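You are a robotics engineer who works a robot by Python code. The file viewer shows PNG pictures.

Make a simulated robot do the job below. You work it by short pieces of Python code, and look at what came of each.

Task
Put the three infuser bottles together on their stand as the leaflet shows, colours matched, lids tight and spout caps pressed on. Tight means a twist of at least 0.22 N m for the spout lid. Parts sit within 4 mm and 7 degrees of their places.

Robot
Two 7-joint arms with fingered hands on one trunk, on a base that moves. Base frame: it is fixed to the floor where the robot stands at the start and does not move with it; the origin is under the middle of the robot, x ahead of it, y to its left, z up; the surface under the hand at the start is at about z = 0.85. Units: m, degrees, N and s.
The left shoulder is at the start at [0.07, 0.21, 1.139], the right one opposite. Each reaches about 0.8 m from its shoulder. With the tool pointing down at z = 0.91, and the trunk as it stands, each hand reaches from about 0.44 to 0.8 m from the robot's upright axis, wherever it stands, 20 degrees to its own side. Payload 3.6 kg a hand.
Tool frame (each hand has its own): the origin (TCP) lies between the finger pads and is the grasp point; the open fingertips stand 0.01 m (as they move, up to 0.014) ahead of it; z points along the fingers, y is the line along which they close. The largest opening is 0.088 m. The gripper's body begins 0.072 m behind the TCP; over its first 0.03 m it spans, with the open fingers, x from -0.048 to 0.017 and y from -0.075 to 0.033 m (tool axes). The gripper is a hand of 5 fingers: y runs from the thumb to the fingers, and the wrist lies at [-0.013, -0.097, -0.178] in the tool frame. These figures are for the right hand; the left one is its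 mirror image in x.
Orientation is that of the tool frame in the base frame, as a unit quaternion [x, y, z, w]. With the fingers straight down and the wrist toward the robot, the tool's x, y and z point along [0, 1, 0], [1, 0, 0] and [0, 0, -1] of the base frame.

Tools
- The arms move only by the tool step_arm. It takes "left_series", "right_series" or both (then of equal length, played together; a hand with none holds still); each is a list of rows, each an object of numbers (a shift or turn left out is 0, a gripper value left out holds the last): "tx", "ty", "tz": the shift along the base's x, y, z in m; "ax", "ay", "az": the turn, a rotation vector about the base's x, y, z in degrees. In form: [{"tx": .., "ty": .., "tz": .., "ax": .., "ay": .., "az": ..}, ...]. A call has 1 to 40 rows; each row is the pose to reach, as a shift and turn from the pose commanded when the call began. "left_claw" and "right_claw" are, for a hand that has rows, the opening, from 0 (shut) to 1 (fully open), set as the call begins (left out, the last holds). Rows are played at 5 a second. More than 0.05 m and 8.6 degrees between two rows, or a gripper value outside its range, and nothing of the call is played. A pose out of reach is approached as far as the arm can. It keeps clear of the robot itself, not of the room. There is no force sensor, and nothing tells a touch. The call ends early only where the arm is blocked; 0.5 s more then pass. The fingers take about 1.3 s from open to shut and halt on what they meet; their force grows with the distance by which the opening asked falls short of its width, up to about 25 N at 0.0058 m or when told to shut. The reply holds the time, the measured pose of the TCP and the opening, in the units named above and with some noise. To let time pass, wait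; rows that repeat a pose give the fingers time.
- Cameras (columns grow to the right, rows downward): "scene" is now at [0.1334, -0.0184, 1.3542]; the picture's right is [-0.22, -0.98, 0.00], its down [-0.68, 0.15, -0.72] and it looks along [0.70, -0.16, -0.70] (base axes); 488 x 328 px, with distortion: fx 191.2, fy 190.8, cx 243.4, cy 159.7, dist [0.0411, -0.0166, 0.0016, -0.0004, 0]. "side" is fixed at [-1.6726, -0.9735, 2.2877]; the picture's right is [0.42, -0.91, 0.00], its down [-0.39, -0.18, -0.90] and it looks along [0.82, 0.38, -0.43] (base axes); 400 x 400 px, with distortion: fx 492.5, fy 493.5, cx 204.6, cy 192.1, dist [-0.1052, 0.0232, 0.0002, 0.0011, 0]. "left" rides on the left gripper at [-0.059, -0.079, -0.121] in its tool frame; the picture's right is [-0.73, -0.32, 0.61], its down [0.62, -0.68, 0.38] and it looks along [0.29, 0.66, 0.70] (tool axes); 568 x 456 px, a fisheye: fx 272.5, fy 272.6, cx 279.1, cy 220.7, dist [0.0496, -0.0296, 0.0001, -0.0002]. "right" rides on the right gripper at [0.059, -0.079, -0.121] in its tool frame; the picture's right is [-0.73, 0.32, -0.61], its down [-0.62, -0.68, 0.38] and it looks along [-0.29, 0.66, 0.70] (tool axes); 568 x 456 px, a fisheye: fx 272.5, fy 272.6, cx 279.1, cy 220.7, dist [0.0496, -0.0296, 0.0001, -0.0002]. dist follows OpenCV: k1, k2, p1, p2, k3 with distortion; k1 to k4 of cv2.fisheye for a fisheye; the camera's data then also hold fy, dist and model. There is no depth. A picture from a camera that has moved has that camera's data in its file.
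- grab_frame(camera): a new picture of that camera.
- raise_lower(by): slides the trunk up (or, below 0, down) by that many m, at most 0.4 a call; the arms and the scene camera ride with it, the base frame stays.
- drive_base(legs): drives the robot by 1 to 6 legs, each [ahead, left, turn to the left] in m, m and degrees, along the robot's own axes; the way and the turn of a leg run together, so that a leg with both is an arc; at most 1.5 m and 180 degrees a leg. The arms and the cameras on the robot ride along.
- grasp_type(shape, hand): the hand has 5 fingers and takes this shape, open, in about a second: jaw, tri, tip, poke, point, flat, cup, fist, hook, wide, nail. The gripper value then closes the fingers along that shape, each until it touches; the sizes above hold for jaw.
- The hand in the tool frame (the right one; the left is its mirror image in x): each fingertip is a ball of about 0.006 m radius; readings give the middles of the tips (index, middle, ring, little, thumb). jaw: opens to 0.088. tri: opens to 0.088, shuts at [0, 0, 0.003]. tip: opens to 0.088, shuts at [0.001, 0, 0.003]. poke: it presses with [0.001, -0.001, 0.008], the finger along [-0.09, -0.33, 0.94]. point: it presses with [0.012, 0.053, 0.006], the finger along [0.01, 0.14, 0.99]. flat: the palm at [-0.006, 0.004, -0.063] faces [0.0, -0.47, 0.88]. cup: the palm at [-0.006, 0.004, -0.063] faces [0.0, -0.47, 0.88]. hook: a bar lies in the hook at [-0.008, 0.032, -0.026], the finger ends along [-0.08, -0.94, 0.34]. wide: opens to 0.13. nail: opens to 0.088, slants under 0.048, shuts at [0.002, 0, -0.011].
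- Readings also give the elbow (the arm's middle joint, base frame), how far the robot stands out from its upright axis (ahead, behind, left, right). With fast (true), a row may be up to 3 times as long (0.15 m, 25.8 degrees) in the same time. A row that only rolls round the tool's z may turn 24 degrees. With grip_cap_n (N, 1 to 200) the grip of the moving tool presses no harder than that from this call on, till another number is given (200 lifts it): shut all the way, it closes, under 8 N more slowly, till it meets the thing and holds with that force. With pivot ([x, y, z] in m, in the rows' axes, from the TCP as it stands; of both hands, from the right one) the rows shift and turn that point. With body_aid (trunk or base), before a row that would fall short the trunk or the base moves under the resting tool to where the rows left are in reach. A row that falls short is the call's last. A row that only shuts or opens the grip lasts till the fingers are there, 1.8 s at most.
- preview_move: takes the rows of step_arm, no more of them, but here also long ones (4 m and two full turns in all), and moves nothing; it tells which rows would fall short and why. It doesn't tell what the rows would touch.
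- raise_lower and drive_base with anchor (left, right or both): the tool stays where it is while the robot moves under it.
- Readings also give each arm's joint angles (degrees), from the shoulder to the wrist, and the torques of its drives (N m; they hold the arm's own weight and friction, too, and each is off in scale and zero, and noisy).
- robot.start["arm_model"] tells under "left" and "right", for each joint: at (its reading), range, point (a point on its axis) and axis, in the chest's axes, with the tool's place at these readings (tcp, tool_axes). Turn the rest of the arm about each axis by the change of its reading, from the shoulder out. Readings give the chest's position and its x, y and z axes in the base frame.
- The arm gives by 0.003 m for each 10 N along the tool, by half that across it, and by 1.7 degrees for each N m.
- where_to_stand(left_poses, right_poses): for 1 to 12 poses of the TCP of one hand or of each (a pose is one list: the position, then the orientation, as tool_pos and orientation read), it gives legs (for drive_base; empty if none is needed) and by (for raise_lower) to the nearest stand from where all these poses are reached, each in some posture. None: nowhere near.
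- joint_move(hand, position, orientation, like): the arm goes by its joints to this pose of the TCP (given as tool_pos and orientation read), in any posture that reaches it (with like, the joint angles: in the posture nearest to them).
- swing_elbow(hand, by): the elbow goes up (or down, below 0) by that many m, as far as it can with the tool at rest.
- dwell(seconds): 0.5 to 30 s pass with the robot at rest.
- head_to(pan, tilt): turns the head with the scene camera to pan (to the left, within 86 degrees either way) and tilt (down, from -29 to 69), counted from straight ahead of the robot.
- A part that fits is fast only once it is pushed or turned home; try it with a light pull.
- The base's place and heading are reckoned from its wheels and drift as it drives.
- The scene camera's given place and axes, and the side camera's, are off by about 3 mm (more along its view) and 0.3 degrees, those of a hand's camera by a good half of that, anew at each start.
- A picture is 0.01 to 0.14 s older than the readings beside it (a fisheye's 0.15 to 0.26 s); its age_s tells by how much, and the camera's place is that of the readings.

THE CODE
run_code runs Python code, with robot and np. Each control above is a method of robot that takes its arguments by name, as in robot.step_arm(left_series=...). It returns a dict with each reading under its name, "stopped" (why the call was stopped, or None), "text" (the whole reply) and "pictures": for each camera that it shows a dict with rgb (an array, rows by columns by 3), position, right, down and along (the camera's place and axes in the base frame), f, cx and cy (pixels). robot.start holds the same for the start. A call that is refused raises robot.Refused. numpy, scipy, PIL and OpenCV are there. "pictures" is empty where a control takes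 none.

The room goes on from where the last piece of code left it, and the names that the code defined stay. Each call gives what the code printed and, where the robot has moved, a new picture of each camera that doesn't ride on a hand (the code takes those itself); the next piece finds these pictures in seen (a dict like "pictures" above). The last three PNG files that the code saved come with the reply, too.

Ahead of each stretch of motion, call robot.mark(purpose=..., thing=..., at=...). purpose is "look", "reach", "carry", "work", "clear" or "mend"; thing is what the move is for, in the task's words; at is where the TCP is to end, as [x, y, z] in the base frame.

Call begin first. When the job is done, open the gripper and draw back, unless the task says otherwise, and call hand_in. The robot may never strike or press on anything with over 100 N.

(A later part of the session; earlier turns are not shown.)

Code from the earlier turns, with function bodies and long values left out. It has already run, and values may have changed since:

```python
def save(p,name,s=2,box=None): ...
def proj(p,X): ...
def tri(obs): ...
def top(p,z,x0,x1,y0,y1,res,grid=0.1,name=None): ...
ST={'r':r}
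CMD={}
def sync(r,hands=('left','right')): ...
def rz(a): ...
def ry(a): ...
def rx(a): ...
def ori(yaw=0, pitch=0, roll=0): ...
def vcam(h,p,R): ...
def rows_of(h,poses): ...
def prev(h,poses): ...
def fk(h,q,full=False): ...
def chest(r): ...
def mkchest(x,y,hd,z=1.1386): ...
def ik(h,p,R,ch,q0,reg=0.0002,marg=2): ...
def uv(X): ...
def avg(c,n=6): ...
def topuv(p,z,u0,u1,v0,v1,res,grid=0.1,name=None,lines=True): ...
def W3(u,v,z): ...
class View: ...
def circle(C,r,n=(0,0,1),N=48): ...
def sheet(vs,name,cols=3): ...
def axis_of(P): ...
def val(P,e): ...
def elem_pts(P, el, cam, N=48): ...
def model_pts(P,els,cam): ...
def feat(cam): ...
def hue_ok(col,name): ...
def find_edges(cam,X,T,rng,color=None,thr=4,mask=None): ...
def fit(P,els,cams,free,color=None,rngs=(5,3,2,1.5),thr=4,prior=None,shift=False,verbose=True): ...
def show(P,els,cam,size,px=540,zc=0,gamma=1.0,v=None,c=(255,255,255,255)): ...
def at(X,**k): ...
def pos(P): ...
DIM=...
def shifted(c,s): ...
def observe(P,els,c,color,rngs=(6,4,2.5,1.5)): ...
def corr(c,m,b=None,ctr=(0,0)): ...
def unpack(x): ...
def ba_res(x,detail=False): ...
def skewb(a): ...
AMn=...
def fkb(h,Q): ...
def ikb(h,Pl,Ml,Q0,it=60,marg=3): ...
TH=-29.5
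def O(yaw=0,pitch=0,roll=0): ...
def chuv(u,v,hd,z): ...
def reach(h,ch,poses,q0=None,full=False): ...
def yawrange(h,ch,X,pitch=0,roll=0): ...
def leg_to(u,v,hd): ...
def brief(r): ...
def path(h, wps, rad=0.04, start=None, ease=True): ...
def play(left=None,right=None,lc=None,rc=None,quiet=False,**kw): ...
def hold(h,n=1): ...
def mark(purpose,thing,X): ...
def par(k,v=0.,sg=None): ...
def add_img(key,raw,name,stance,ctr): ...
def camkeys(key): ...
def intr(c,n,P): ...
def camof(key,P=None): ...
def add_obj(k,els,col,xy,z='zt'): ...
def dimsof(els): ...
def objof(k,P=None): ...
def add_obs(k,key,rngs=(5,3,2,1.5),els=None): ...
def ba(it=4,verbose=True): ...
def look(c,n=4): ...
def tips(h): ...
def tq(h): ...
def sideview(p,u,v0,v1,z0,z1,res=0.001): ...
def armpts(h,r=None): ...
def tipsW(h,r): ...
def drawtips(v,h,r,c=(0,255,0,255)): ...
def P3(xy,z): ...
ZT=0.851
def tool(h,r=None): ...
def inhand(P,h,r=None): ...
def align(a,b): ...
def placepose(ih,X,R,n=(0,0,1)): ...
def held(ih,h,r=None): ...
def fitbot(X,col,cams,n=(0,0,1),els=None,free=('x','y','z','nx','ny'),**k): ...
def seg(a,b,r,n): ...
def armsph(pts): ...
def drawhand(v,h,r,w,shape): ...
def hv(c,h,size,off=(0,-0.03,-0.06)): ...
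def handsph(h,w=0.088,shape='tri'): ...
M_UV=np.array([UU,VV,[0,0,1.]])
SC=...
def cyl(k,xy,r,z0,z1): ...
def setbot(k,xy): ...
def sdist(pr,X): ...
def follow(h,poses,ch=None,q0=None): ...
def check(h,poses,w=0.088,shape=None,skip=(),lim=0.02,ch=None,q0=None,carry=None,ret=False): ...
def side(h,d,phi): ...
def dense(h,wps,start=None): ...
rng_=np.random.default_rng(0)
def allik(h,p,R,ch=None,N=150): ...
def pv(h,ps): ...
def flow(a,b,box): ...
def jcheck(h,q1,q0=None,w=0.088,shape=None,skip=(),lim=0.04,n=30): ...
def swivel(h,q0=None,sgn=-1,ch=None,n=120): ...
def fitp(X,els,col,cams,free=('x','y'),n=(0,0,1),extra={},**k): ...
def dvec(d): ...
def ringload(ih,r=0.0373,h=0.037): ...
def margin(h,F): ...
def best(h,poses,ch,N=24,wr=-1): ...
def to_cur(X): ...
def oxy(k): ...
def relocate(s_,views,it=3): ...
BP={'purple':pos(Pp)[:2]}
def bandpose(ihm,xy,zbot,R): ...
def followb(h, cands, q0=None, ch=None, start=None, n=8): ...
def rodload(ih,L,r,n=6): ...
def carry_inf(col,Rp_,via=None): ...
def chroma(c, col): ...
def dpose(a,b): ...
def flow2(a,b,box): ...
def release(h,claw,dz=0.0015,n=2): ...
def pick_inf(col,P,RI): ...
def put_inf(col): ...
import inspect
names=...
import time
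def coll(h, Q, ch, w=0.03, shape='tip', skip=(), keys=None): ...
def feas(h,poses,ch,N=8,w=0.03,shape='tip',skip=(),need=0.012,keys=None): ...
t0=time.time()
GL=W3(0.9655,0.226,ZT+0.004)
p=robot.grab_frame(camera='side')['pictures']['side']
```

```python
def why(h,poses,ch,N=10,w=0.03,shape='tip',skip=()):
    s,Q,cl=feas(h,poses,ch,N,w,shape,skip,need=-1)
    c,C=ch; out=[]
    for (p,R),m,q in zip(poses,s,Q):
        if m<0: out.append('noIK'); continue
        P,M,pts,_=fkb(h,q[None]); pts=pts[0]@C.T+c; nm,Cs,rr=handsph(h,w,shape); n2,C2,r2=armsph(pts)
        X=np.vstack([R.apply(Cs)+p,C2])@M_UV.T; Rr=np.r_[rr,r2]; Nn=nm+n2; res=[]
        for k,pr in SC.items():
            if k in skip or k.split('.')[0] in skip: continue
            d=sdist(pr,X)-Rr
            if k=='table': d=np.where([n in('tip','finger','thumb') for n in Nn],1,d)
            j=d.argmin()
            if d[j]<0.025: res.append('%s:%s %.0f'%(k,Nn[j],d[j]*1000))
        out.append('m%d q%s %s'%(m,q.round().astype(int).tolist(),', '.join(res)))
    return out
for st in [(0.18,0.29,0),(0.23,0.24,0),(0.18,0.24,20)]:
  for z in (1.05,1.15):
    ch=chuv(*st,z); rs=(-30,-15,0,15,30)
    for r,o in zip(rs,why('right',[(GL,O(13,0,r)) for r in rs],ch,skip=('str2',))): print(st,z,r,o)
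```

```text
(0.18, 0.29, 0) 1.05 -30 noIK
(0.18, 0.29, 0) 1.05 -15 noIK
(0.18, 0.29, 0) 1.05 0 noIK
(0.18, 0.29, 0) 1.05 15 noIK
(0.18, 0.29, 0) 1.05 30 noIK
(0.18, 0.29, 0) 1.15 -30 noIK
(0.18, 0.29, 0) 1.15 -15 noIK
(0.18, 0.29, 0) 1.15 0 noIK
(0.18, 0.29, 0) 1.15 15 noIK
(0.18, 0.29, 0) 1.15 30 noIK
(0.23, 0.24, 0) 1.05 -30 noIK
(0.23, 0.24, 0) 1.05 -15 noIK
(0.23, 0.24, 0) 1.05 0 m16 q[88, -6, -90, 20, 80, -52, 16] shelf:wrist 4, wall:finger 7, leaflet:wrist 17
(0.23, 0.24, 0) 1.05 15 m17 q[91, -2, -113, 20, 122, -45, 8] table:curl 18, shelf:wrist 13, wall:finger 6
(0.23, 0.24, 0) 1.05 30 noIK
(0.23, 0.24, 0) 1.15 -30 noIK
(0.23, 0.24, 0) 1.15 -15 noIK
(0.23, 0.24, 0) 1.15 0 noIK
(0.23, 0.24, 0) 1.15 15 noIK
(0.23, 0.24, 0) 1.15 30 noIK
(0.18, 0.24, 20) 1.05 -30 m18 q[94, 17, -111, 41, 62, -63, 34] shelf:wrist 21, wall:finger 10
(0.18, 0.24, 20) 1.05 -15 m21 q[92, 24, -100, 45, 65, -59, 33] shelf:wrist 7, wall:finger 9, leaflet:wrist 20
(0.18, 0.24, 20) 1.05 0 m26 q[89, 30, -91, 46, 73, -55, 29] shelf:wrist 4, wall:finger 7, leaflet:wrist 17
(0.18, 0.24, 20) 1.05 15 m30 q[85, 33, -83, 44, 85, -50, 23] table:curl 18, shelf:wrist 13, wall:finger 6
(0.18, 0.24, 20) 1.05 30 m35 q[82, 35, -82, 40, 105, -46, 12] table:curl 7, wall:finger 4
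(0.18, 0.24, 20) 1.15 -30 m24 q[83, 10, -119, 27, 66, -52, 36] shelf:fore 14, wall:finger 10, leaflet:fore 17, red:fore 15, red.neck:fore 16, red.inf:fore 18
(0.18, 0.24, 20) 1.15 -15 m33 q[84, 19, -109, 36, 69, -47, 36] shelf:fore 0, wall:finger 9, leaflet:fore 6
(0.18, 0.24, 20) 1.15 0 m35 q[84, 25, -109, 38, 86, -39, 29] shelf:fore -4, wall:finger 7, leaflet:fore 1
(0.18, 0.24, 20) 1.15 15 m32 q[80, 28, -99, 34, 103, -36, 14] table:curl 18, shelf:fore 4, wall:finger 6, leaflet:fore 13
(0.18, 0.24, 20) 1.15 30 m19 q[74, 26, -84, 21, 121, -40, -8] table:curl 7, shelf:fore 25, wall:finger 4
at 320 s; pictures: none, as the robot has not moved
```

```python
BU={'red':(0.7122,0.2824),'teal':(0.599,0.2855),'purple':(0.4835,0.2906)}
YW=np.arange(-180,181,20)
def bar(s): return ''.join('#' if m>=12 else ('+' if m>=3 else '.') for m in s)
def survey(st):
    print('stance',st)
    for z in (1.08,1.16):
        ch=chuv(*st,z)
        g=feas('right',[(GL,O(13,0,r)) for r in (-25,-15,0,15,25)],ch,skip=('str2','wall'),need=0.008)[0]
        y=feas('right',[(W3(0.9065,0.081,ZT+0.004),O(47,0,r)) for r in (-15,0,15,25)],ch,need=0.008)[0]
        s3=feas('right',[(W3(0.96,-0.008,ZT+0.02),O(a,p,0)) for a in (0,30) for p in (0,15)]+[(W3(0.96,-0.008,ZT+0.02),O(a,0,25)) for a in (30,60,90)],ch,skip=('str3',),need=0.008)[0]
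        print('  z',z,'green',bar(g),'yellow',bar(y),'str3',bar(s3))
    for z in (1.2,1.3,1.39):
        ch=chuv(*st,z); o=[]
        for h,k in (('left','red'),('left','teal'),('right','purple'),('left','purple')):
            o.append(h[0]+k[0]+' '+bar(feas(h,[(W3(*BU[k],1.075),O(a)) for a in YW],ch,N=5,w=0.07,shape='tri',skip=(k,),need=0.005)[0]))
        print('  z',z,' '.join(o))
t0=time.time()
for st in [(0.058,0.287,0),(0.12,0.27,0),(0.16,0.25,0),(0.18,0.24,15),(0.23,0.24,0),(0.17,0.15,20)]: survey(st)
print(time.time()-t0)
```

```text
stance (0.058, 0.287, 0)
  z 1.08 green ..... yellow .... str3 .......
  z 1.16 green ..... yellow .... str3 .......
  z 1.2 lr .....+#####........ lt ....+#####+........ rp .....++++++#####+.. lp ..+.+#####+........
  z 1.3 lr .....#####+........ lt ...+#####++........ rp .........++#####... lp .+++####++.........
  z 1.39 lr ......#####+....... lt ...+#####++.+...... rp ......++++#######.. lp .++#####+++++......
stance (0.12, 0.27, 0)
  z 1.08 green ..... yellow .... str3 .......
  z 1.16 green ..... yellow .... str3 .......
  z 1.2 lr .....#####++....... lt ....####++......... rp .........+++###+... lp ...###+++++........
  z 1.3 lr ....+#####+........ lt ...+######++....... rp +.........++###++++ lp ++####++++........+
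  z 1.39 lr ....+#####+........ lt ..++#####++........ rp .++....+++.+#####+. lp +######++.......+++
stance (0.16, 0.25, 0)
  z 1.08 green ..... yellow .... str3 .#.....
  z 1.16 green ..... yellow .... str3 .......
  z 1.2 lr ....######++....... lt .....+++++++....... rp .........+.++####+. lp .+++++....++.......
  z 1.3 lr ...+######+++...... lt ..+#####+++++...... rp .......++++++####.. lp .+###+.....+...++..
  z 1.39 lr ....#######+....... lt .+######+.+++...... rp ..........++#####.. lp ..+##++............
stance (0.18, 0.24, 15)
  z 1.08 green #..## yellow ..#. str3 .#.#...
  z 1.16 green ..... yellow .... str3 .#.#...
  z 1.2 lr .....+###++........ lt ....####+++........ rp +.............++##+ lp ..++##+............
  z 1.3 lr ....+#####++....... lt ..+######+++....... rp ..............++#+. lp ..+###+..++++......
  z 1.39 lr ....######++....... lt ...+#####+++....... rp .............++#++. lp .+#####+........+..
stance (0.23, 0.24, 0)
  z 1.08 green ...+. yellow ..#. str3 .#.#...
  z 1.16 green ..... yellow .... str3 .#.#...
  z 1.2 lr ....++++++......... lt ..+###++........... rp .......+++....+++.. lp ...+........+......
  z 1.3 lr ....######+#+...... lt .+####++.+......... rp +++...........+##.+ lp ..++...............
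  z 1.39 lr ..+#######+++...... lt .+#####++.++....... rp +.........++++####+ lp +.+++............#+
stance (0.17, 0.15, 20)
  z 1.08 green ..... yellow ..#. str3 .#.....
  z 1.16 green ..... yellow ..#. str3 .#.....
  z 1.2 lr .....######+....... lt ....+###++++....... rp ........++++++###+. lp ...+##++...+.......
  z 1.3 lr .....######++...... lt .....####++........ rp #+.....+++++++##### lp ..####++...........
  z 1.39 lr .....#####++....... lt ...#######++....... rp ............######. lp +#+####+++++.....++
14.033870220184326
at 320 s; pictures: none, as the robot has not moved
```

```python
S_=look('scene',8); R_=look('right',6); L_=look('left',6)
a=topuv(S_,ZT,0.65,1.08,-0.2,0.4,0.0006,grid=0.05,lines=False); b=topuv(R_,ZT,0.65,1.08,-0.2,0.4,0.0006,grid=0.05,lines=False)
sheet([a,b],'top.png',1)
save(S_,'z.png',7,(200,85,370,185))
for k in ('str2','str3','lid_red','lid_teal','lid_purple','cap_orange','cap_yellow','cap_green'): print(k,uv(oxy(k)))
```

```text
str2 [0.8775 0.2229]
str3 [ 0.9599 -0.0086]
lid_red [0.7483 0.6674]
lid_teal [0.5825 0.6269]
lid_purple [ 0.7326 -0.122 ]
cap_orange [0.6396 0.1241]
cap_yellow [0.5472 0.0757]
cap_green [0.4601 0.1035]
at 327 s; pictures: top.png, z.png
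```

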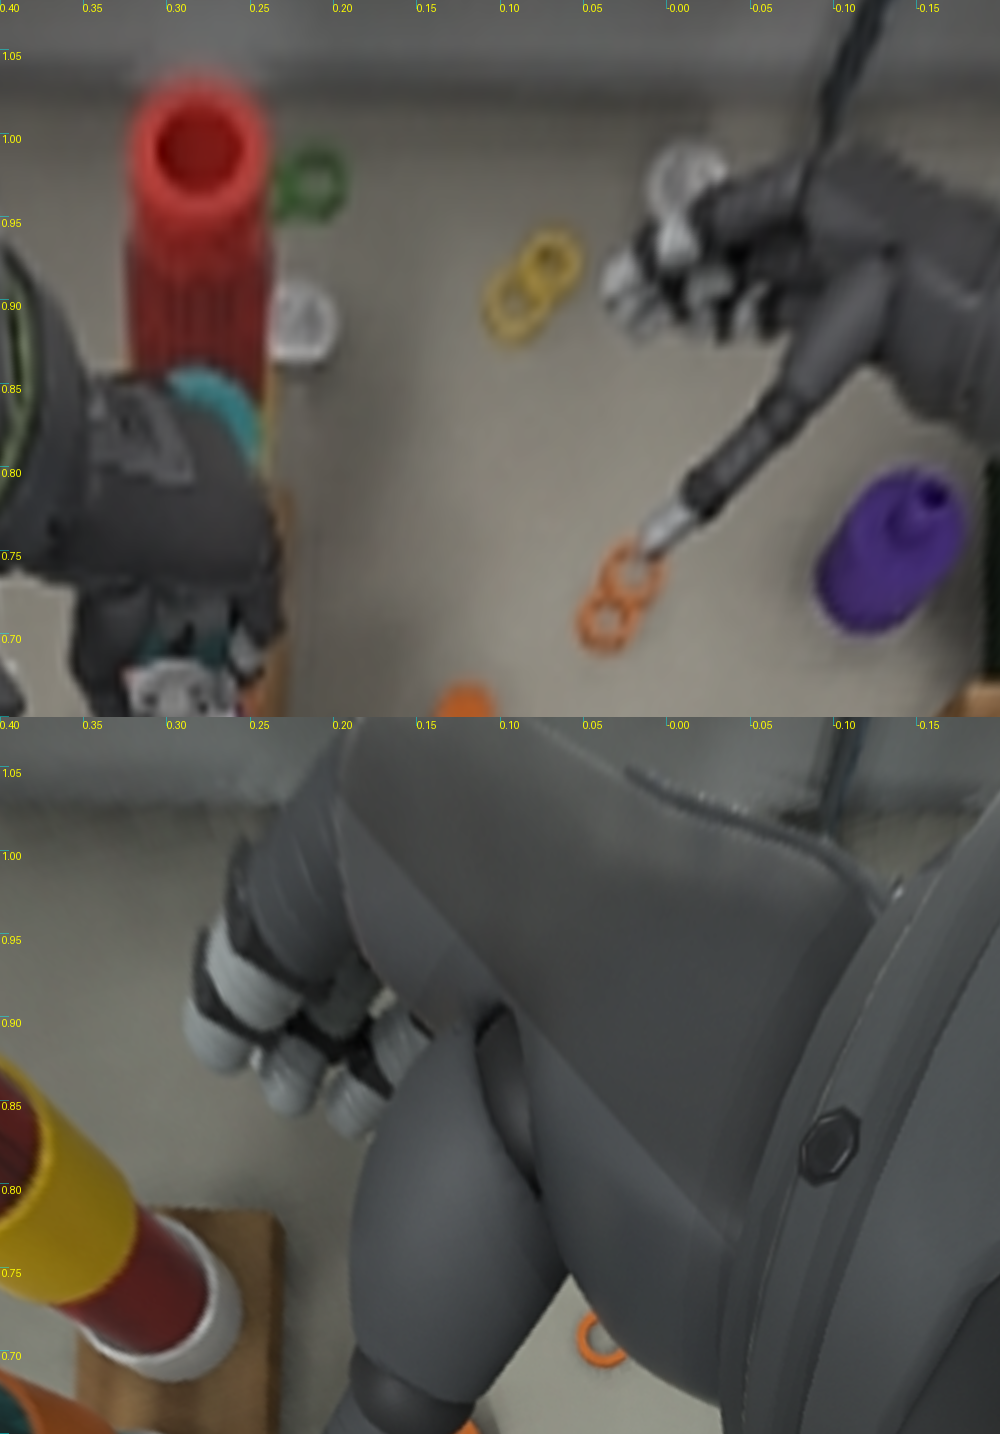

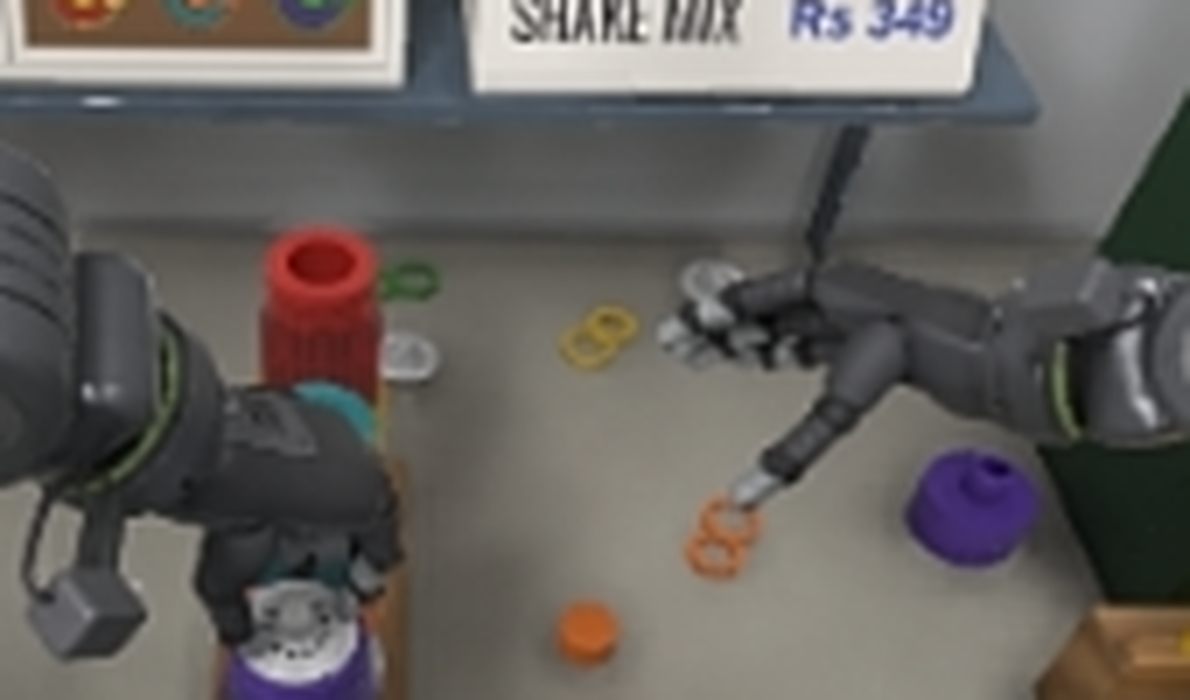

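```python
SC['wall']=('b',1.026,1.2,-2,2,0,3)
sync(ST['r'])
p,R=CMD['left']
for sg in (1,-1):
    ps=[(p,rz(sg*a)*R) for a in np.arange(6,200,6)]
    F=follow('left',ps); ok=[f[1]<0.002 and f[2]<1 for f in F]; n=ok.index(False) if False in ok else len(ok)
    print(sg,'follow to',sg*6*n,[f[0].round().astype(int).tolist() for f in F[3:n:4]])
    print(prev('left',ps)[:900])
```

```text
1 follow to 174 [[95, 35, -99, 127, 57, -61, 61], [94, 29, -98, 128, 52, -79, 88], [112, 15, -114, 124, 64, -80, 121], [121, 3, -121, 117, 82, -80, 141], [125, -6, -125, 107, 101, -80, 153], [128, -13, -132, 96, 121, -80, 161], [131, -21, -143, 87, 145, -80, 165]]
left hand would fall short: row 28, 29, 30, 31, 32, 33 (row 28: the arm would meet the robot's body; short by 0.0 m and 7.0 degrees; the last pose is in reach with the trunk moved by 0.1 m; with body_aid the robot looks for a place from which the rows are in reach)
left fingertips at the last pose, as now bent (base frame): [[0.558, 0.033, 1.088], [0.556, 0.011, 1.131], [0.543, 0.004, 1.138], [0.535, 0.001, 1.143], [0.567, -0.004, 1.088]]
-1 follow to -108 [[93, 37, -97, 112, 101, -49, -18], [88, 32, -92, 102, 116, -62, -51], [87, 25, -89, 91, 123, -78, -75], [104, 14, -115, 82, 144, -80, -107]]
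left hand would fall short: row 20, 21, 22, 23, 24, 25, 26, 27, 28, 29, 30, 31, 32 (row 20: joint 5, 6 at its end (1 is at the shoulder); short by 0.002 m and 7.0 degrees; the last pose is in reach with the trunk moved by 0.05 m; with body_aid the robot looks for a place from which the rows are in reach)
left fingertips at the last pose, as now bent (base frame): [[0.569, 0.033, 1.088], [0.555, 0.015, 1.131], [0.54, 0.018, 1.138], [0.532, 0.02, 1.143], [0.555, -0.004, 1.088]]
at 331 s; pictures: scene, side
```

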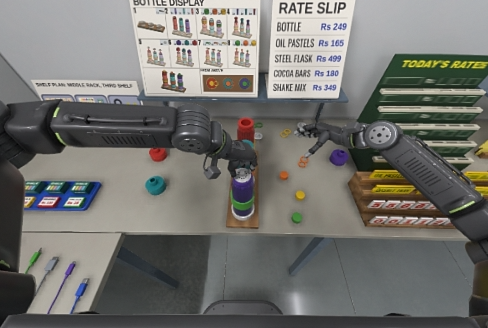

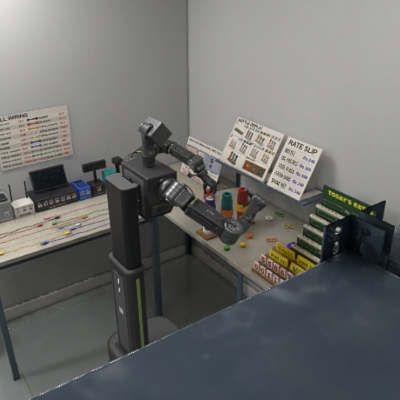

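```python
GL=W3(0.9655,0.227,ZT+0.004); YL=W3(0.9065,0.081,ZT+0.004)
t0=time.time(); rows=[]
for u in (0.14,0.17,0.20):
  for v in (0.2,0.25,0.3):
    for hd in (10,20,30):
      o=[]
      for z in (1.06,1.12):
        ch=chuv(u,v,hd,z); rs=(-22,-15,15,22)
        s,Q,cl=feas('right',[(GL,O(13,0,r)) for r in rs],ch,N=10,skip=('str2','wall'),need=0.008)
        o.append(' '.join('%2d'%m if m>0 else ' .' for m in s))
      y=[]
      for z in (1.12,1.18,1.24):
        ch=chuv(u,v,hd,z); s,Q,cl=feas('right',[(YL,O(47,0,r)) for r in (0,15,22)],ch,N=8,need=0.008); y.append(' '.join('%2d'%m if m>0 else ' .' for m in s))
      print((u,v,hd),'G',' | '.join(o),'  Y',' | '.join(y))
print(time.time()-t0)
```

```text
(0.14, 0.2, 10) G  .  .  .  . |  .  .  .  .   Y  .  .  . |  .  .  . |  .  .  .
(0.14, 0.2, 20) G  .  .  .  . |  .  .  .  .   Y  .  .  . |  .  .  . |  .  .  .
(0.14, 0.2, 30) G 25  . 30 28 | 13  . 22 15   Y  . 18  . |  .  .  . |  .  .  .
(0.14, 0.25, 10) G  .  .  .  . |  .  .  .  .   Y  .  .  . |  .  .  . |  .  .  .
(0.14, 0.25, 20) G  .  .  .  . |  .  .  .  .   Y  .  .  . |  .  .  . |  .  .  .
(0.14, 0.25, 30) G 18  . 32 33 | 26  . 30 24   Y  .  9  . |  .  .  . |  .  .  .
(0.14, 0.3, 10) G  .  .  .  . |  .  .  .  .   Y  .  .  . |  .  .  . |  .  .  .
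(0.14, 0.3, 20) G  .  .  .  . |  .  .  .  .   Y  .  .  . |  .  .  . |  .  .  .
(0.14, 0.3, 30) G 26  . 33 33 | 29  . 31 24   Y  .  .  . |  .  .  . |  .  .  .
(0.17, 0.2, 10) G  .  .  .  . |  .  .  .  .   Y  .  .  . |  .  .  . |  .  .  .
(0.17, 0.2, 20) G  9  . 27 25 |  .  . 15  9   Y  . 23  . |  .  9  . |  .  .  .
(0.17, 0.2, 30) G 20  . 39 41 | 20  . 39 45   Y  . 22 17 |  . 24 14 |  . 18  .
(0.17, 0.25, 10) G  .  .  .  . |  .  .  .  .   Y  .  .  . |  .  .  . |  .  .  .
(0.17, 0.25, 20) G 19  . 35 33 | 29  . 29 24   Y  . 17  . |  .  .  . |  .  .  .
(0.17, 0.25, 30) G 21  . 38 41 | 17  . 39 42   Y  . 20 10 |  . 18  . |  .  .  .
(0.17, 0.3, 10) G  .  .  .  . |  .  .  .  .   Y  .  .  . |  .  .  . |  .  .  .
(0.17, 0.3, 20) G 23  . 36 35 | 28  . 33 27   Y  .  .  . |  .  .  . |  .  .  .
(0.17, 0.3, 30) G 21  . 31 33 | 19  . 30 33   Y  . 17  . |  . 11  . |  .  .  .
(0.2, 0.2, 10) G  .  . 15 12 |  .  .  .  .   Y  . 22  . |  .  9  . |  .  .  .
(0.2, 0.2, 20) G 21  . 34 39 | 22  . 30 44   Y  . 29 22 |  . 22 15 |  . 19  .
(0.2, 0.2, 30) G  4  . 38 42 | 10  . 38 47   Y  . 29 24 |  . 28 21 |  . 24 17
(0.2, 0.25, 10) G 24  . 30 28 | 15  . 22 15   Y  . 18  . |  .  .  . |  .  .  .
(0.2, 0.25, 20) G 17  . 39 42 | 12  . 30 33   Y  . 25 16 |  . 17 13 |  . 16  .
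(0.2, 0.25, 30) G 14  . 39 41 |  8  . 35 47   Y  . 27 20 |  . 20 12 |  . 18  9
(0.2, 0.3, 10) G 27  . 36 32 | 28  . 29 23   Y  .  .  . |  .  .  . |  .  .  .
(0.2, 0.3, 20) G 21  . 40 41 | 19  . 42 43   Y  . 20  8 |  . 18  . |  .  .  .
(0.2, 0.3, 30) G 15  . 39 42 | 15  . 35 46   Y  . 22 13 |  . 14  5 |  . 12  .
11.795006036758423
at 331 s; pictures: none, as the robot has not moved
```

```python
def sweep(h,ch,X,y0,pitch=0,skip=(),w=0.07,shape='tri',step=10):
    s,Q,cl=feas(h,[(X,O(y0,pitch))],ch,N=14,w=w,shape=shape,skip=skip,need=0.003)
    if s[0]<0: return 'none at %d'%y0
    out=[]
    for sg in (-1,1):
        ys=y0+sg*np.arange(step,200,step); F=follow(h,[(X,O(y,pitch)) for y in ys],ch,Q[0]); QQ=np.array([f[0] for f in F]); cl,who=coll(h,QQ,ch,w,shape,skip)
        c,C=ch; ok=np.array([f[1]<0.002 and f[2]<1 for f in F])&(cl>0.003)
        n=list(ok).index(False) if not ok.all() else len(ok); rg=AMn[h]['rg']; mg=np.minimum(QQ-rg[:,0],rg[:,1]-QQ).min(1); m=list(mg>2).index(False) if not (mg>2).all() else len(ok); m=min(m,n)
        out.append((y0+sg*step*m,y0+sg*step*n))
    return 'easy %4d..%4d max %4d..%4d'%(out[0][0],out[1][0],out[0][1],out[1][1])
t0=time.time()
for st in [(0.058,0.287,0),(0.12,0.27,0),(0.19,0.22,25),(0.17,0.22,25)]:
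  for z in (1.2,1.3,1.39):
    ch=chuv(*st,z); print(st,z)
    for h,k,y0 in (('left','red',-40),('left','teal',-50),('right','purple',90 if st[2]==0 else 130),('left','purple',-80)):
        print('    ',h,k,sweep(h,ch,W3(*BU[k],1.07),y0,skip=(k,)))
print(time.time()-t0)
```

```text
(0.058, 0.287, 0) 1.2
     left red easy  -80..   0 max  -80..  50
     left teal easy -110..  20 max -120..  70
     right purple easy  -60.. 130 max  -90.. 150
     left purple easy -130..  10 max -150..  90
(0.058, 0.287, 0) 1.3
     left red easy  -80..  40 max  -80..  50
     left teal easy -120..   0 max -130..  70
     right purple easy   10.. 140 max -100.. 180
     left purple easy -130.. -30 max -180.. 110
(0.058, 0.287, 0) 1.39
     left red easy  -70..  40 max  -70..  40
     left teal easy -120..  10 max -130..  80
     right purple easy   20.. 150 max  -90.. 210
     left purple easy -150.. -20 max -220.. 100
(0.12, 0.27, 0) 1.2
     left red easy -100..  30 max -110..  60
     left teal easy -120..  10 max -140..  80
     right purple easy   20.. 140 max  -90.. 170
     left purple easy -140..   0 max -170.. 110
(0.12, 0.27, 0) 1.3
     left red easy -100..  20 max -110..  70
     left teal easy -130.. -10 max -160..  90
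     right purple easy   50.. 140 max  -80.. 240
     left purple easy -140.. -40 max -240.. 100
(0.12, 0.27, 0) 1.39
     left red easy -100..  10 max -110..  70
     left teal easy -140.. -10 max -170.. 100
     right purple easy   40.. 150 max  -60.. 260
     left purple easy -160.. -30 max -260..  50
(0.19, 0.22, 25) 1.2
     left red easy  -90..  20 max -100..  50
     left teal easy -110..  30 max -130..  70
     right purple easy  120.. 140 max  110.. 260
     left purple easy -120.. -10 max -170.. 100
(0.19, 0.22, 25) 1.3
     left red easy  -90..  10 max -100..  50
     left teal easy -120..  10 max -150..  60
     right purple easy  120.. 190 max  110.. 310
     left purple easy -140.. -30 max -220..  70
(0.19, 0.22, 25) 1.39
     left red easy  -90..  10 max -100..  50
     left teal easy -130..   0 max -150..  60
     right purple easy   90.. 160 max   90.. 320
     left purple easy -140.. -30 max -220..  40
(0.17, 0.22, 25) 1.2
     left red easy  -80..  20 max  -90..  40
     left teal easy -110..  50 max -130..  60
     right purple easy  110.. 160 max  100.. 260
     left purple easy -120..   0 max -160..  90
(0.17, 0.22, 25) 1.3
     left red easy  -90..  10 max  -90..  40
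     left teal easy -120..   0 max -140..  60
     right purple easy  110.. 170 max  100.. 300
     left purple easy -130.. -30 max -200..  80
(0.17, 0.22, 25) 1.39
     left red easy  -80..  20 max  -90..  40
     left teal easy -120.. -10 max -140..  50
     right purple easy   80.. 170 max   70.. 320
     left purple easy -150.. -20 max -210..  50
40.282604932785034
at 331 s; pictures: none, as the robot has not moved
```

```python
C_=(0.175,0.22,25)
YS=np.arange(-20,141,20)
print(' '*22,YS)
def nums(s): return ' '.join('%2d'%m if m>0 else ' .' for m in s)
for z in (1.12,1.18,1.24):
  ch=chuv(*C_,z)
  for roll in (15,25,35):
    o=[]
    for X,sk in ((W3(0.8775,0.2229,ZT+0.0195),'str2'),(W3(0.96,-0.0086,ZT+0.0195),'str3'),(W3(*BU['red'],1.10),'red'),(W3(*BU['teal'],1.10),'teal')):
        o.append(nums(feas('right',[(X,O(a,0,roll)) for a in YS],ch,N=6,skip=(sk,),need=0.01)[0]))
    print(z,roll,' | '.join(o))
```

```text
[-20   0  20  40  60  80 100 120 140]
1.12 15 24 28  .  .  .  .  .  .  . |  .  .  .  .  .  .  .  .  . |  5  6  3  6  6  1  1  .  . |  1  5  2 12 19 17 10  2  .
1.12 25 28 40 45 33 11  .  .  .  . | 42  .  .  .  .  .  .  .  . |  7  9 20 27 23 11  .  .  . |  5  2  7 13 22 21  5  .  .
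1.12 35 30 48 50 27  .  .  .  .  . |  .  .  .  .  .  .  .  .  . |  6 20 27 32 19  3  .  .  . |  .  .  5 14 25 17  1  .  .
1.18 15 27 37  .  .  .  .  .  .  . |  .  .  .  .  .  .  .  .  . |  9  7 11 20 23 24  1  .  . |  7  4  4  8 15 23 14  5  1
1.18 25 29 46 52 25  .  .  .  .  . | 53  .  .  .  .  .  .  .  . | 12 19 24 33 30 18  3  .  . |  1  .  2  9 18 27 12  4  .
1.18 35 37 54 50 26  .  .  .  .  . | 54  .  .  .  .  .  .  .  . |  7 16 24 35 27 11  .  .  . |  .  .  1 10 21 22  8  .  .
1.24 15 19 35  .  .  .  .  .  .  . |  .  .  .  .  .  .  .  .  . |  1  7 23 29 32 24 11  1  . |  3  1  1  5 12 21 18  9  1
1.24 25 35 51 52 31  .  .  .  .  . | 46  .  .  .  .  .  .  .  . |  3 10 22 31 35 23  7  .  . |  .  .  .  7 16 27 10  1  1
1.24 35 42 61 52 21  .  .  .  .  . | 43  .  .  .  .  .  .  .  . |  2 15 23 34 27  9  .  .  . |  .  .  .  9 20 28 15  1  .
at 331 s; pictures: none, as the robot has not moved
```

```python
S2=W3(0.8775,0.2229,ZT+0.0195); S3=W3(0.96,-0.0086,ZT+0.0195)
for z in (1.22,1.29):
  ch=chuv(*C_,z)
  for roll in (25,32):
    for X,sk,ys in ((S2,'str2',(0,15,30)),(S3,'str3',(-45,-30,-15,0))):
      for y,o in zip(ys,why('right',[(X+[0,0,0.01],O(y,0,roll)) for y in ys],ch,skip=(sk,))): print(z,roll,sk,y,o)
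```

```text
1.22 25 str2 0 m47 q[67, 53, -89, 79, 48, -33, 82] shelf:wrist 12, leaflet:wrist 14
1.22 25 str2 15 m54 q[67, 52, -87, 72, 78, -27, 41] shelf:wrist 2, leaflet:wrist 14
1.22 25 str2 30 m49 q[69, 49, -89, 61, 114, -32, -3] shelf:wrist 1, leaflet:fore 5
1.22 25 str3 -45 m38 q[78, 59, -108, 63, 48, -38, 115] shelf:fore -1, postR:finger 24, leaflet:fore 3
1.22 25 str3 -30 m46 q[53, 61, -67, 59, 53, -35, 77] shelf:wrist 1, leaflet:fore 12
1.22 25 str3 -15 m48 q[53, 59, -63, 51, 80, -30, 37] shelf:wrist 1, wall:finger 21, postR:palm 13, leaflet:wrist 14
1.22 25 str3 0 m31 q[59, 54, -69, 34, 116, -37, -9] shelf:fore -2, wall:finger 17, postR:palm -1, leaflet:fore 20
1.22 32 str2 0 m53 q[59, 54, -80, 79, 51, -28, 78] shelf:wrist 22
1.22 32 str2 15 m56 q[67, 53, -91, 69, 98, -21, 27] shelf:wrist 13, leaflet:fore 19
1.22 32 str2 30 m43 q[62, 47, -77, 55, 119, -38, -12] shelf:fore 11, leaflet:fore 17
1.22 32 str3 -45 m45 q[65, 63, -90, 65, 38, -36, 119] shelf:wrist 12, postR:finger 22, leaflet:fore 18
1.22 32 str3 -30 m57 q[58, 63, -79, 60, 57, -24, 84] shelf:wrist 12, postR:finger 25, leaflet:fore 20
1.22 32 str3 -15 m46 q[64, 61, -90, 49, 117, -19, 20] shelf:fore 11, wall:finger 21, postR:curl 14, leaflet:fore 24, grack2:elbow 25
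1.22 32 str3 0 m20 q[61, 50, -74, 22, 136, -41, -23] shelf:fore 7, wall:finger 17, postR:palm -3
1.29 25 str2 0 m54 q[62, 47, -92, 68, 43, -24, 87] shelf:wrist 12, leaflet:wrist 14
1.29 25 str2 15 m57 q[57, 45, -81, 60, 83, -22, 29] shelf:wrist 2, leaflet:fore 13
1.29 25 str2 30 m44 q[55, 40, -73, 46, 112, -34, -16] shelf:wrist 1, leaflet:fore 5
1.29 25 str3 -45 m45 q[53, 51, -76, 49, 37, -36, 106] shelf:wrist 1, postR:finger 24, leaflet:fore 6
1.29 25 str3 -30 m42 q[35, 42, -21, 44, 36, -36, 52] shelf:wrist 1, leaflet:wrist 14
1.29 25 str3 -15 m29 q[58, 50, -86, 31, 120, -19, 10] shelf:fore -3, wall:finger 21, postR:palm 13, leaflet:fore 1
1.29 25 str3 0 noIK
1.29 32 str2 0 m62 q[55, 48, -83, 67, 48, -18, 80] shelf:wrist 22
1.29 32 str2 15 m53 q[48, 43, -64, 56, 94, -25, 11] shelf:wrist 13, leaflet:fore 23
1.29 32 str2 30 m34 q[55, 37, -71, 37, 127, -39, -29] shelf:fore 6, leaflet:fore 11
1.29 32 str3 -45 m49 q[51, 54, -77, 51, 31, -29, 117] shelf:wrist 12, postR:finger 22, leaflet:fore 17
1.29 32 str3 -30 m42 q[31, 34, 4, 44, 34, -36, 35] shelf:wrist 12, postR:finger 25
1.29 32 str3 -15 m22 q[49, 46, -60, 25, 119, -25, -6] shelf:fore 11, wall:finger 21, postR:curl 14, leaflet:fore 18
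1.29 32 str3 0 noIK
at 331 s; pictures: none, as the robot has not moved
```

```python
for z in (1.25,1.29):
  ch=chuv(*C_,z)
  for roll in (40,):
    for X,sk,ys in ((S2,'str2',(-15,0,15,30)),(S3,'str3',(-60,-45,-30,-15)),(W3(*BU['red'],1.09),'red',(20,40,60,80)),(W3(*BU['teal'],1.09),'teal',(40,60,80,100))):
      for y,o in zip(ys,why('right',[(X+[0,0,0.008],O(y,0,roll)) for y in ys],ch,skip=(sk,))): print(z,roll,sk,y,o)
  for h,k,ys in (('left','lid_red',(-20,0,20,40,60)),('left','lid_teal',(-20,0,20,40,60)),('right','lid_purple',(-40,0,40,80,120))):
      for y,o in zip(ys,why(h,[(P3(oxy(k),ZT+0.018),O(y)) for y in ys],ch,w=0.088,shape='tri',skip=(k,))): print(z,k,y,o)
```

```text
1.25 40 str2 -15 m50 q[48, 51, -71, 80, 20, -30, 114] table:curl 22
1.25 40 str2 0 m65 q[53, 52, -78, 72, 57, -15, 74] table:curl 22
1.25 40 str2 15 m49 q[43, 44, -51, 59, 98, -31, 7] table:curl 22
1.25 40 str2 30 m33 q[52, 38, -57, 38, 120, -48, -25] table:curl 22
1.25 40 str3 -60 m34 q[39, 54, -53, 63, 13, -46, 133] table:curl 22, postR:finger 21
1.25 40 str3 -45 m51 q[39, 58, -55, 61, 24, -30, 118] table:curl 22, postR:finger 20
1.25 40 str3 -30 m51 q[32, 53, -34, 53, 58, -23, 59] table:curl 22, postR:finger 21
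1.25 40 str3 -15 m33 q[45, 53, -53, 35, 121, -26, -3] table:curl 22, wall:finger 22, postR:palm 13
1.25 40 red 20 m23 q[72, 70, -73, 120, 68, -42, 76] 
1.25 40 red 40 m36 q[72, 67, -72, 108, 101, -43, 32] 
1.25 40 red 60 m30 q[91, 60, -96, 93, 134, -51, -6] 
1.25 40 red 80 m11 q[93, 50, -99, 77, 146, -69, -28] leaflet:wrist 24
1.25 40 teal 40 m10 q[75, 75, -79, 134, 81, -38, 59] 
1.25 40 teal 60 m22 q[69, 69, -70, 121, 110, -47, 20] 
1.25 40 teal 80 m26 q[96, 61, -101, 109, 138, -53, -13] 
1.25 40 teal 100 m12 q[99, 50, -107, 97, 148, -68, -32] 
1.25 lid_red -20 noIK
1.25 lid_red 0 m25 q[58, 6, -25, 27, 40, -48, -26] 
1.25 lid_red 20 m36 q[66, 16, -80, 39, 56, -40, 28] 
1.25 lid_red 40 m33 q[70, 13, -91, 38, 49, -47, 60] 
1.25 lid_red 60 m20 q[62, -1, -46, 22, 7, -59, 65] 
1.25 lid_teal -20 m49 q[66, 51, -93, 89, 78, -32, -6] 
1.25 lid_teal 0 m43 q[64, 52, -93, 96, 48, -37, 38] 
1.25 lid_teal 20 m34 q[76, 48, -110, 100, 33, -46, 77] 
1.25 lid_teal 40 m18 q[76, 43, -109, 100, 32, -62, 97] 
1.25 lid_teal 60 m6 q[78, 37, -111, 97, 38, -75, 114] 
1.25 lid_purple -40 m23 q[-3, 90, -38, 107, 32, -58, 113] grack1:finger 20
1.25 lid_purple 0 m41 q[22, 97, -70, 103, 22, -22, 91] grack1:palm 21, grack2:wrist 21
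1.25 lid_purple 40 m22 q[73, 96, -115, 88, 142, -20, -66] grack1:wrist -13, grack2:wrist -37, wrack:cam 17
1.25 lid_purple 80 m17 q[28, 85, -65, 67, 147, -56, -104] grack1:cam -24, grack2:wrist -80, grack3:wrist 24
1.25 lid_purple 120 m1 q[85, 67, -142, 47, 162, -78, -143] grack1:cam -24, grack2:wrist -60, grack3:fore -12
1.29 40 str2 -15 m54 q[41, 46, -65, 72, 17, -26, 112] table:curl 22
1.29 40 str2 0 m61 q[48, 47, -74, 64, 64, -12, 62] table:curl 22
1.29 40 str2 15 m47 q[42, 39, -52, 49, 107, -30, -6] table:curl 22
1.29 40 str2 30 m9 q[57, 26, -58, 11, 129, -54, -43] table:curl 22, shelf:fore 17, leaflet:fore 18
1.29 40 str3 -60 m39 q[26, 33, -8, 54, -6, -41, 106] table:curl 22, postR:finger 21
1.29 40 str3 -45 m49 q[28, 43, -23, 52, 19, -28, 93] table:curl 22, postR:finger 20
1.29 40 str3 -30 m39 q[29, 34, 7, 42, 48, -31, 25] table:curl 22, postR:finger 21
1.29 40 str3 -15 noIK
1.29 40 red 20 m24 q[77, 70, -87, 119, 61, -34, 80] 
1.29 40 red 40 m37 q[62, 65, -67, 107, 98, -41, 29] 
1.29 40 red 60 m29 q[87, 59, -97, 92, 135, -47, -11] 
1.29 40 red 80 m13 q[87, 49, -97, 76, 143, -68, -30] leaflet:wrist 24
1.29 40 teal 40 m11 q[73, 74, -86, 132, 74, -32, 60] 
1.29 40 teal 60 m23 q[53, 66, -59, 120, 104, -48, 18] 
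1.29 40 teal 80 m27 q[90, 60, -102, 108, 136, -50, -17] 
1.29 40 teal 100 m13 q[89, 50, -100, 95, 142, -68, -32] 
1.29 lid_red -20 noIK
1.29 lid_red 0 noIK
1.29 lid_red 20 m19 q[59, 5, -47, 22, 37, -37, 10] 
1.29 lid_red 40 m16 q[60, 1, -51, 19, 20, -42, 43] 
1.29 lid_red 60 noIK
1.29 lid_teal -20 m49 q[65, 48, -98, 84, 80, -25, -9] 
1.29 lid_teal 0 m44 q[53, 48, -82, 90, 44, -37, 33] 
1.29 lid_teal 20 m35 q[63, 46, -99, 94, 28, -46, 73] 
1.29 lid_teal 40 m24 q[80, 37, -123, 94, 30, -55, 108] 
1.29 lid_teal 60 m16 q[84, 29, -128, 91, 41, -64, 125] 
1.29 lid_purple -40 m26 q[55, 85, -101, 101, 28, -55, 118] grack1:finger 20
1.29 lid_purple 0 m46 q[42, 91, -92, 97, 14, -21, 96] grack1:palm 21, grack2:wrist 21
1.29 lid_purple 40 m25 q[-40, 78, 5, 82, 124, -24, -58] grack1:wrist -13, grack2:wrist -37, wrack:cam 17
1.29 lid_purple 80 m20 q[4, 74, -30, 60, 131, -60, -102] grack1:cam -24, grack2:wrist -80, grack3:wrist 24
1.29 lid_purple 120 m1 q[69, 62, -129, 36, 163, -80, -146] grack1:cam -24, grack2:wrist -60, grack3:fore -11
at 331 s; pictures: none, as the robot has not moved
```

```python
def seesit(h,p,R,X,w=0.03,shape='tip'):
    c=vcam(h,p,R); nm,Cs,rr=handsph(h,w,shape); k=[i for i,n in enumerate(nm) if n not in('cam',)]; C=R.apply(Cs[k])+p; rr=rr[k]
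    d=np.array(X)-c['position']; L=np.linalg.norm(d); d/=L; t=np.clip((C-c['position'])@d,0.02,L); m=np.linalg.norm(c['position']+t[:,None]*d-C,axis=1)-rr
    return int(round((m*L/t).min()*1000)),proj(c,np.array([X]))[0].round().astype(int).tolist(),round(float(L),2)
TR=W3(*BU['red'],1.078); TT=W3(*BU['teal'],1.078); TP=W3(*BU['purple'],1.078)
print('now right',[seesit('right',*tool('right'),X,0.088,'jaw') for X in (TR,TT,TP)])
chC=chuv(*C_,1.29)
for (u,v,z,y,pt,ro) in [(0.62,0.44,1.10,-30,0,0),(0.66,0.44,1.08,-45,0,0),(0.64,0.45,1.06,-30,0,-20),(0.66,0.45,1.05,-30,0,-25),(0.62,0.45,1.05,-20,0,-30),(0.66,0.44,1.05,-45,15,-20)]:
    p,R=W3(u,v,z),O(y,pt,ro); print((u,v,z,y,pt,ro),uv(vcam('left',p,R)['position']).round(2),[seesit('left',p,R,X) for X in (TR,TT)],why('left',[(p,R)],chC))
```

```text
now right [(138, [181, 157], 0.32), (192, [104, 223], 0.28), (241, [22, 311], 0.28)]
(0.62, 0.44, 1.1, -30, 0, 0) [0.52 0.43 1.22] [(132, [313, 91], 0.28), (193, [424, 93], 0.22)] ['m24 q[86, 36, -87, 108, 75, -56, 20] ']
(0.66, 0.44, 1.08, -45, 0, 0) [0.56 0.45 1.2 ] [(111, [293, 91], 0.26), (207, [417, 62], 0.21)] ['m38 q[96, 28, -104, 91, 102, -42, -12] ']
(0.64, 0.45, 1.06, -30, 0, -20) [0.56 0.48 1.19] [(150, [332, 82], 0.27), (223, [454, 104], 0.23)] ['m38 q[94, 32, -108, 89, 119, -38, -7] ']
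(0.66, 0.45, 1.05, -30, 0, -25) [0.59 0.49 1.18] [(160, [352, 83], 0.26), (248, [479, 116], 0.23)] ['m37 q[87, 29, -101, 79, 124, -44, -14] ']
(0.62, 0.45, 1.05, -20, 0, -30) [0.55 0.49 1.18] [(170, [353, 86], 0.28), (215, [462, 130], 0.23)] ['m38 q[77, 39, -89, 95, 104, -43, 9] ']
(0.66, 0.44, 1.05, -45, 15, -20) [0.57 0.5  1.16] [(112, [320, 114], 0.27), (209, [439, 106], 0.23)] ['m32 q[69, 31, -76, 81, 112, -49, -28] ']
at 331 s; pictures: none, as the robot has not moved
```

```python
def base_uv():
    x,y,h0=ST['r']['robot x, y, heading']; a=uv([x,y]); return a[0],a[1],h0-TH
def before(p,R,tgt):
    u0,v0,h0=base_uv(); D=rz(h0-tgt[2]); return D.apply(np.array(p)-W3(tgt[0],tgt[1],0))+W3(u0,v0,0),D*R
def drivecheck(tgt,Q,w={'left':0.03,'right':0.03},shape={'left':'tip','right':'tip'},z=None,skip=()):
    u0,v0,h0=base_uv(); leg=leg_to(*tgt); z=z or ST['r']['chest position'][2]; X=W3(u0,v0,0); out={h:(1,'',0) for h in Q}
    for i in range(21):
        t=i/20; th=leg[2]*t; s=np.sinc(np.radians(th)/2/np.pi); Y=X+rz(h0+TH+th/2).apply([leg[0]*t*s,leg[1]*t*s,0]); ch=mkchest(Y[0],Y[1],h0+TH+th,z)
        for h in Q:
            d,who=coll(h,np.array([Q[h]]),ch,w[h],shape[h],skip)
            if d[0]<out[h][0]: out[h]=(round(float(d[0]),3),who[0],t)
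    print('leg',np.round(leg,3),'end',uv(Y).round(3),out)
C_=(0.178,0.22,25)
cyl('purple.str',BP['purple'],0.024,1.07,1.087)
pl,Rl=before(W3(0.62,0.45,1.13),O(-35),C_); pr,Rr_=before(W3(0.76,0.12,0.98),O(0,0,40),C_); print(uv(pl),uv(pr))
sync(ST['r']); p,R=CMD['left']
PL=path('left',[(p+[0,0,0.035],R,0.015),(pl,Rl)],rad=0.02)
PR=path('right',[(pr,Rr_)])
ql=check('left',PL,w=0.03,shape='tip',skip=('purple',),lim=0.04); qr=check('right',PR,w=0.03,shape='tip',lim=0.05)
drivecheck(C_,{'left':ql,'right':qr})
print(pv('right',PR))
```

```text
[0.5558 0.3099 1.13  ] [ 0.5438 -0.0484  0.98  ]
left 5 rows; ik fails [] q end [98, 37, -97, 107, 89, -50, 12] | 
right 6 rows; ik fails [] q end [-1, 80, -26, 112, 39, -20, 91] | wrack:curl 28@5
leg [ 0.103 -0.093 24.9  ] end [0.178 0.22  0.   ] {'left': (0.047, 'teal.inf', 0.1), 'right': (0.028, 'wrack', 0.0)}
every row is in reach
at 333 s; pictures: scene, side
```

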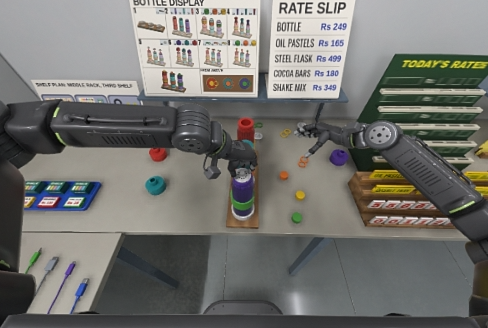

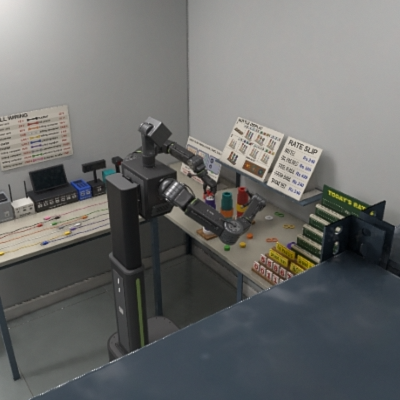

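```python
pr,Rr_=before(W3(0.765,0.12,1.005),O(0,0,40),C_)
PR=path('right',[(pr,Rr_)])
qr=check('right',PR,w=0.03,shape='tip',lim=0.05); drivecheck(C_,{'left':ql,'right':qr})
mark('clear','strainer on the purple infuser',pl)
play(left=PL,right=PR,rc=0.3)
mark('reach','second strainer',S2)
ST['r']=robot.grasp_type(shape='tip',hand='right')
S_=look('scene',6); R_=look('right',4); L_=look('left',4)
sheet([View(c,TP,0.09,480) for c in (S_,L_,R_)],'v.png')
print(ST['r']['right_width'],ST['r']['right_shape'])
```

```text
right 6 rows; ik fails [] q end [4, 84, -30, 113, 42, -20, 92] | wrack:curl 47@5
leg [ 0.103 -0.093 24.9  ] end [0.178 0.22  0.   ] {'left': (0.047, 'teal.inf', 0.1), 'right': (0.03, 'leaflet', 1.0)}
t 335.1 stopped None base uv [0.058 0.287] 0.1 chest z 1.2896
  left [0.5568 0.3107 1.1289] yaw/pitch/roll -60.0 -0.1 0.0 w 0.0254 tip q [ 98  37 -97 107  89 -50  12] err [ 1.   0.8 -1.1] 0.2
  right [ 0.5462 -0.0492  1.0037] yaw/pitch/roll -24.7 0.2 40.5 w 0.0269 jaw q [  1  84 -28 114  41 -20  93] err [-2.1  1.3 -1.3] 0.5
0.0815 tip
at 336 s; pictures: scene, side, v.png
```

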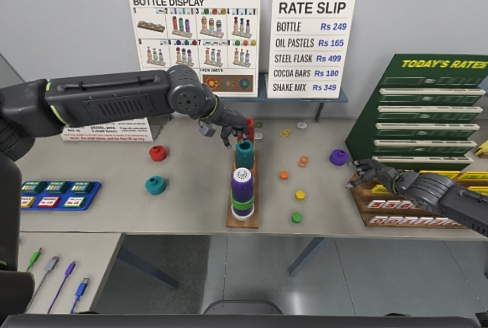

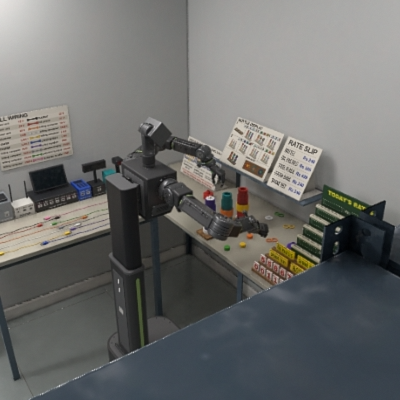

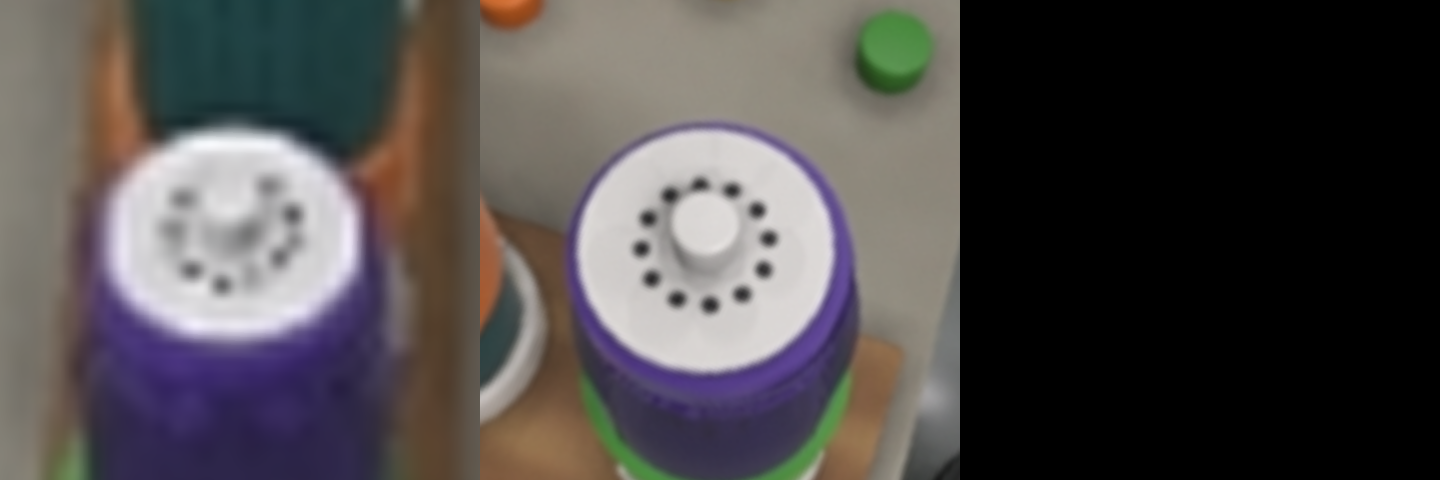

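```python
S3a,L3a,R3a=S_,L_,R_
drivecheck(C_,{h:ST['r'][h+'_joint angles'] for h in('left','right')},w={'left':0.03,'right':0.088})
r=robot.drive_base(legs=[leg_to(*C_)]); ST['r']=r; sync(r); brief(r)
S_=look('scene',8); R_=look('right',6); L_=look('left',6)
save(S_,'scene.png',2); save(L_,'left.png',2); save(R_,'right.png',2)
```

```text
leg [ 0.103 -0.093 24.9  ] end [0.178 0.22  0.   ] {'left': (0.048, 'teal.inf', 0.1), 'right': (0.032, 'leaflet', 1.0)}
t 338.2 stopped None base uv [0.178 0.218] 25.6 chest z 1.2889
  left [0.6193 0.4531 1.1298] yaw/pitch/roll -34.7 -0.2 0.1 w 0.0254 tip q [ 98  37 -97 107  89 -50  12] err [0. 0. 0.] 0.0
  right [0.7646 0.1246 1.0014] yaw/pitch/roll 0.4 -0.0 40.6 w 0.0759 tip q [  2  84 -28 114  41 -20  92] err [0. 0. 0.] 0.0
at 344 s; pictures: scene, side, scene.png, left.png, right.png
```

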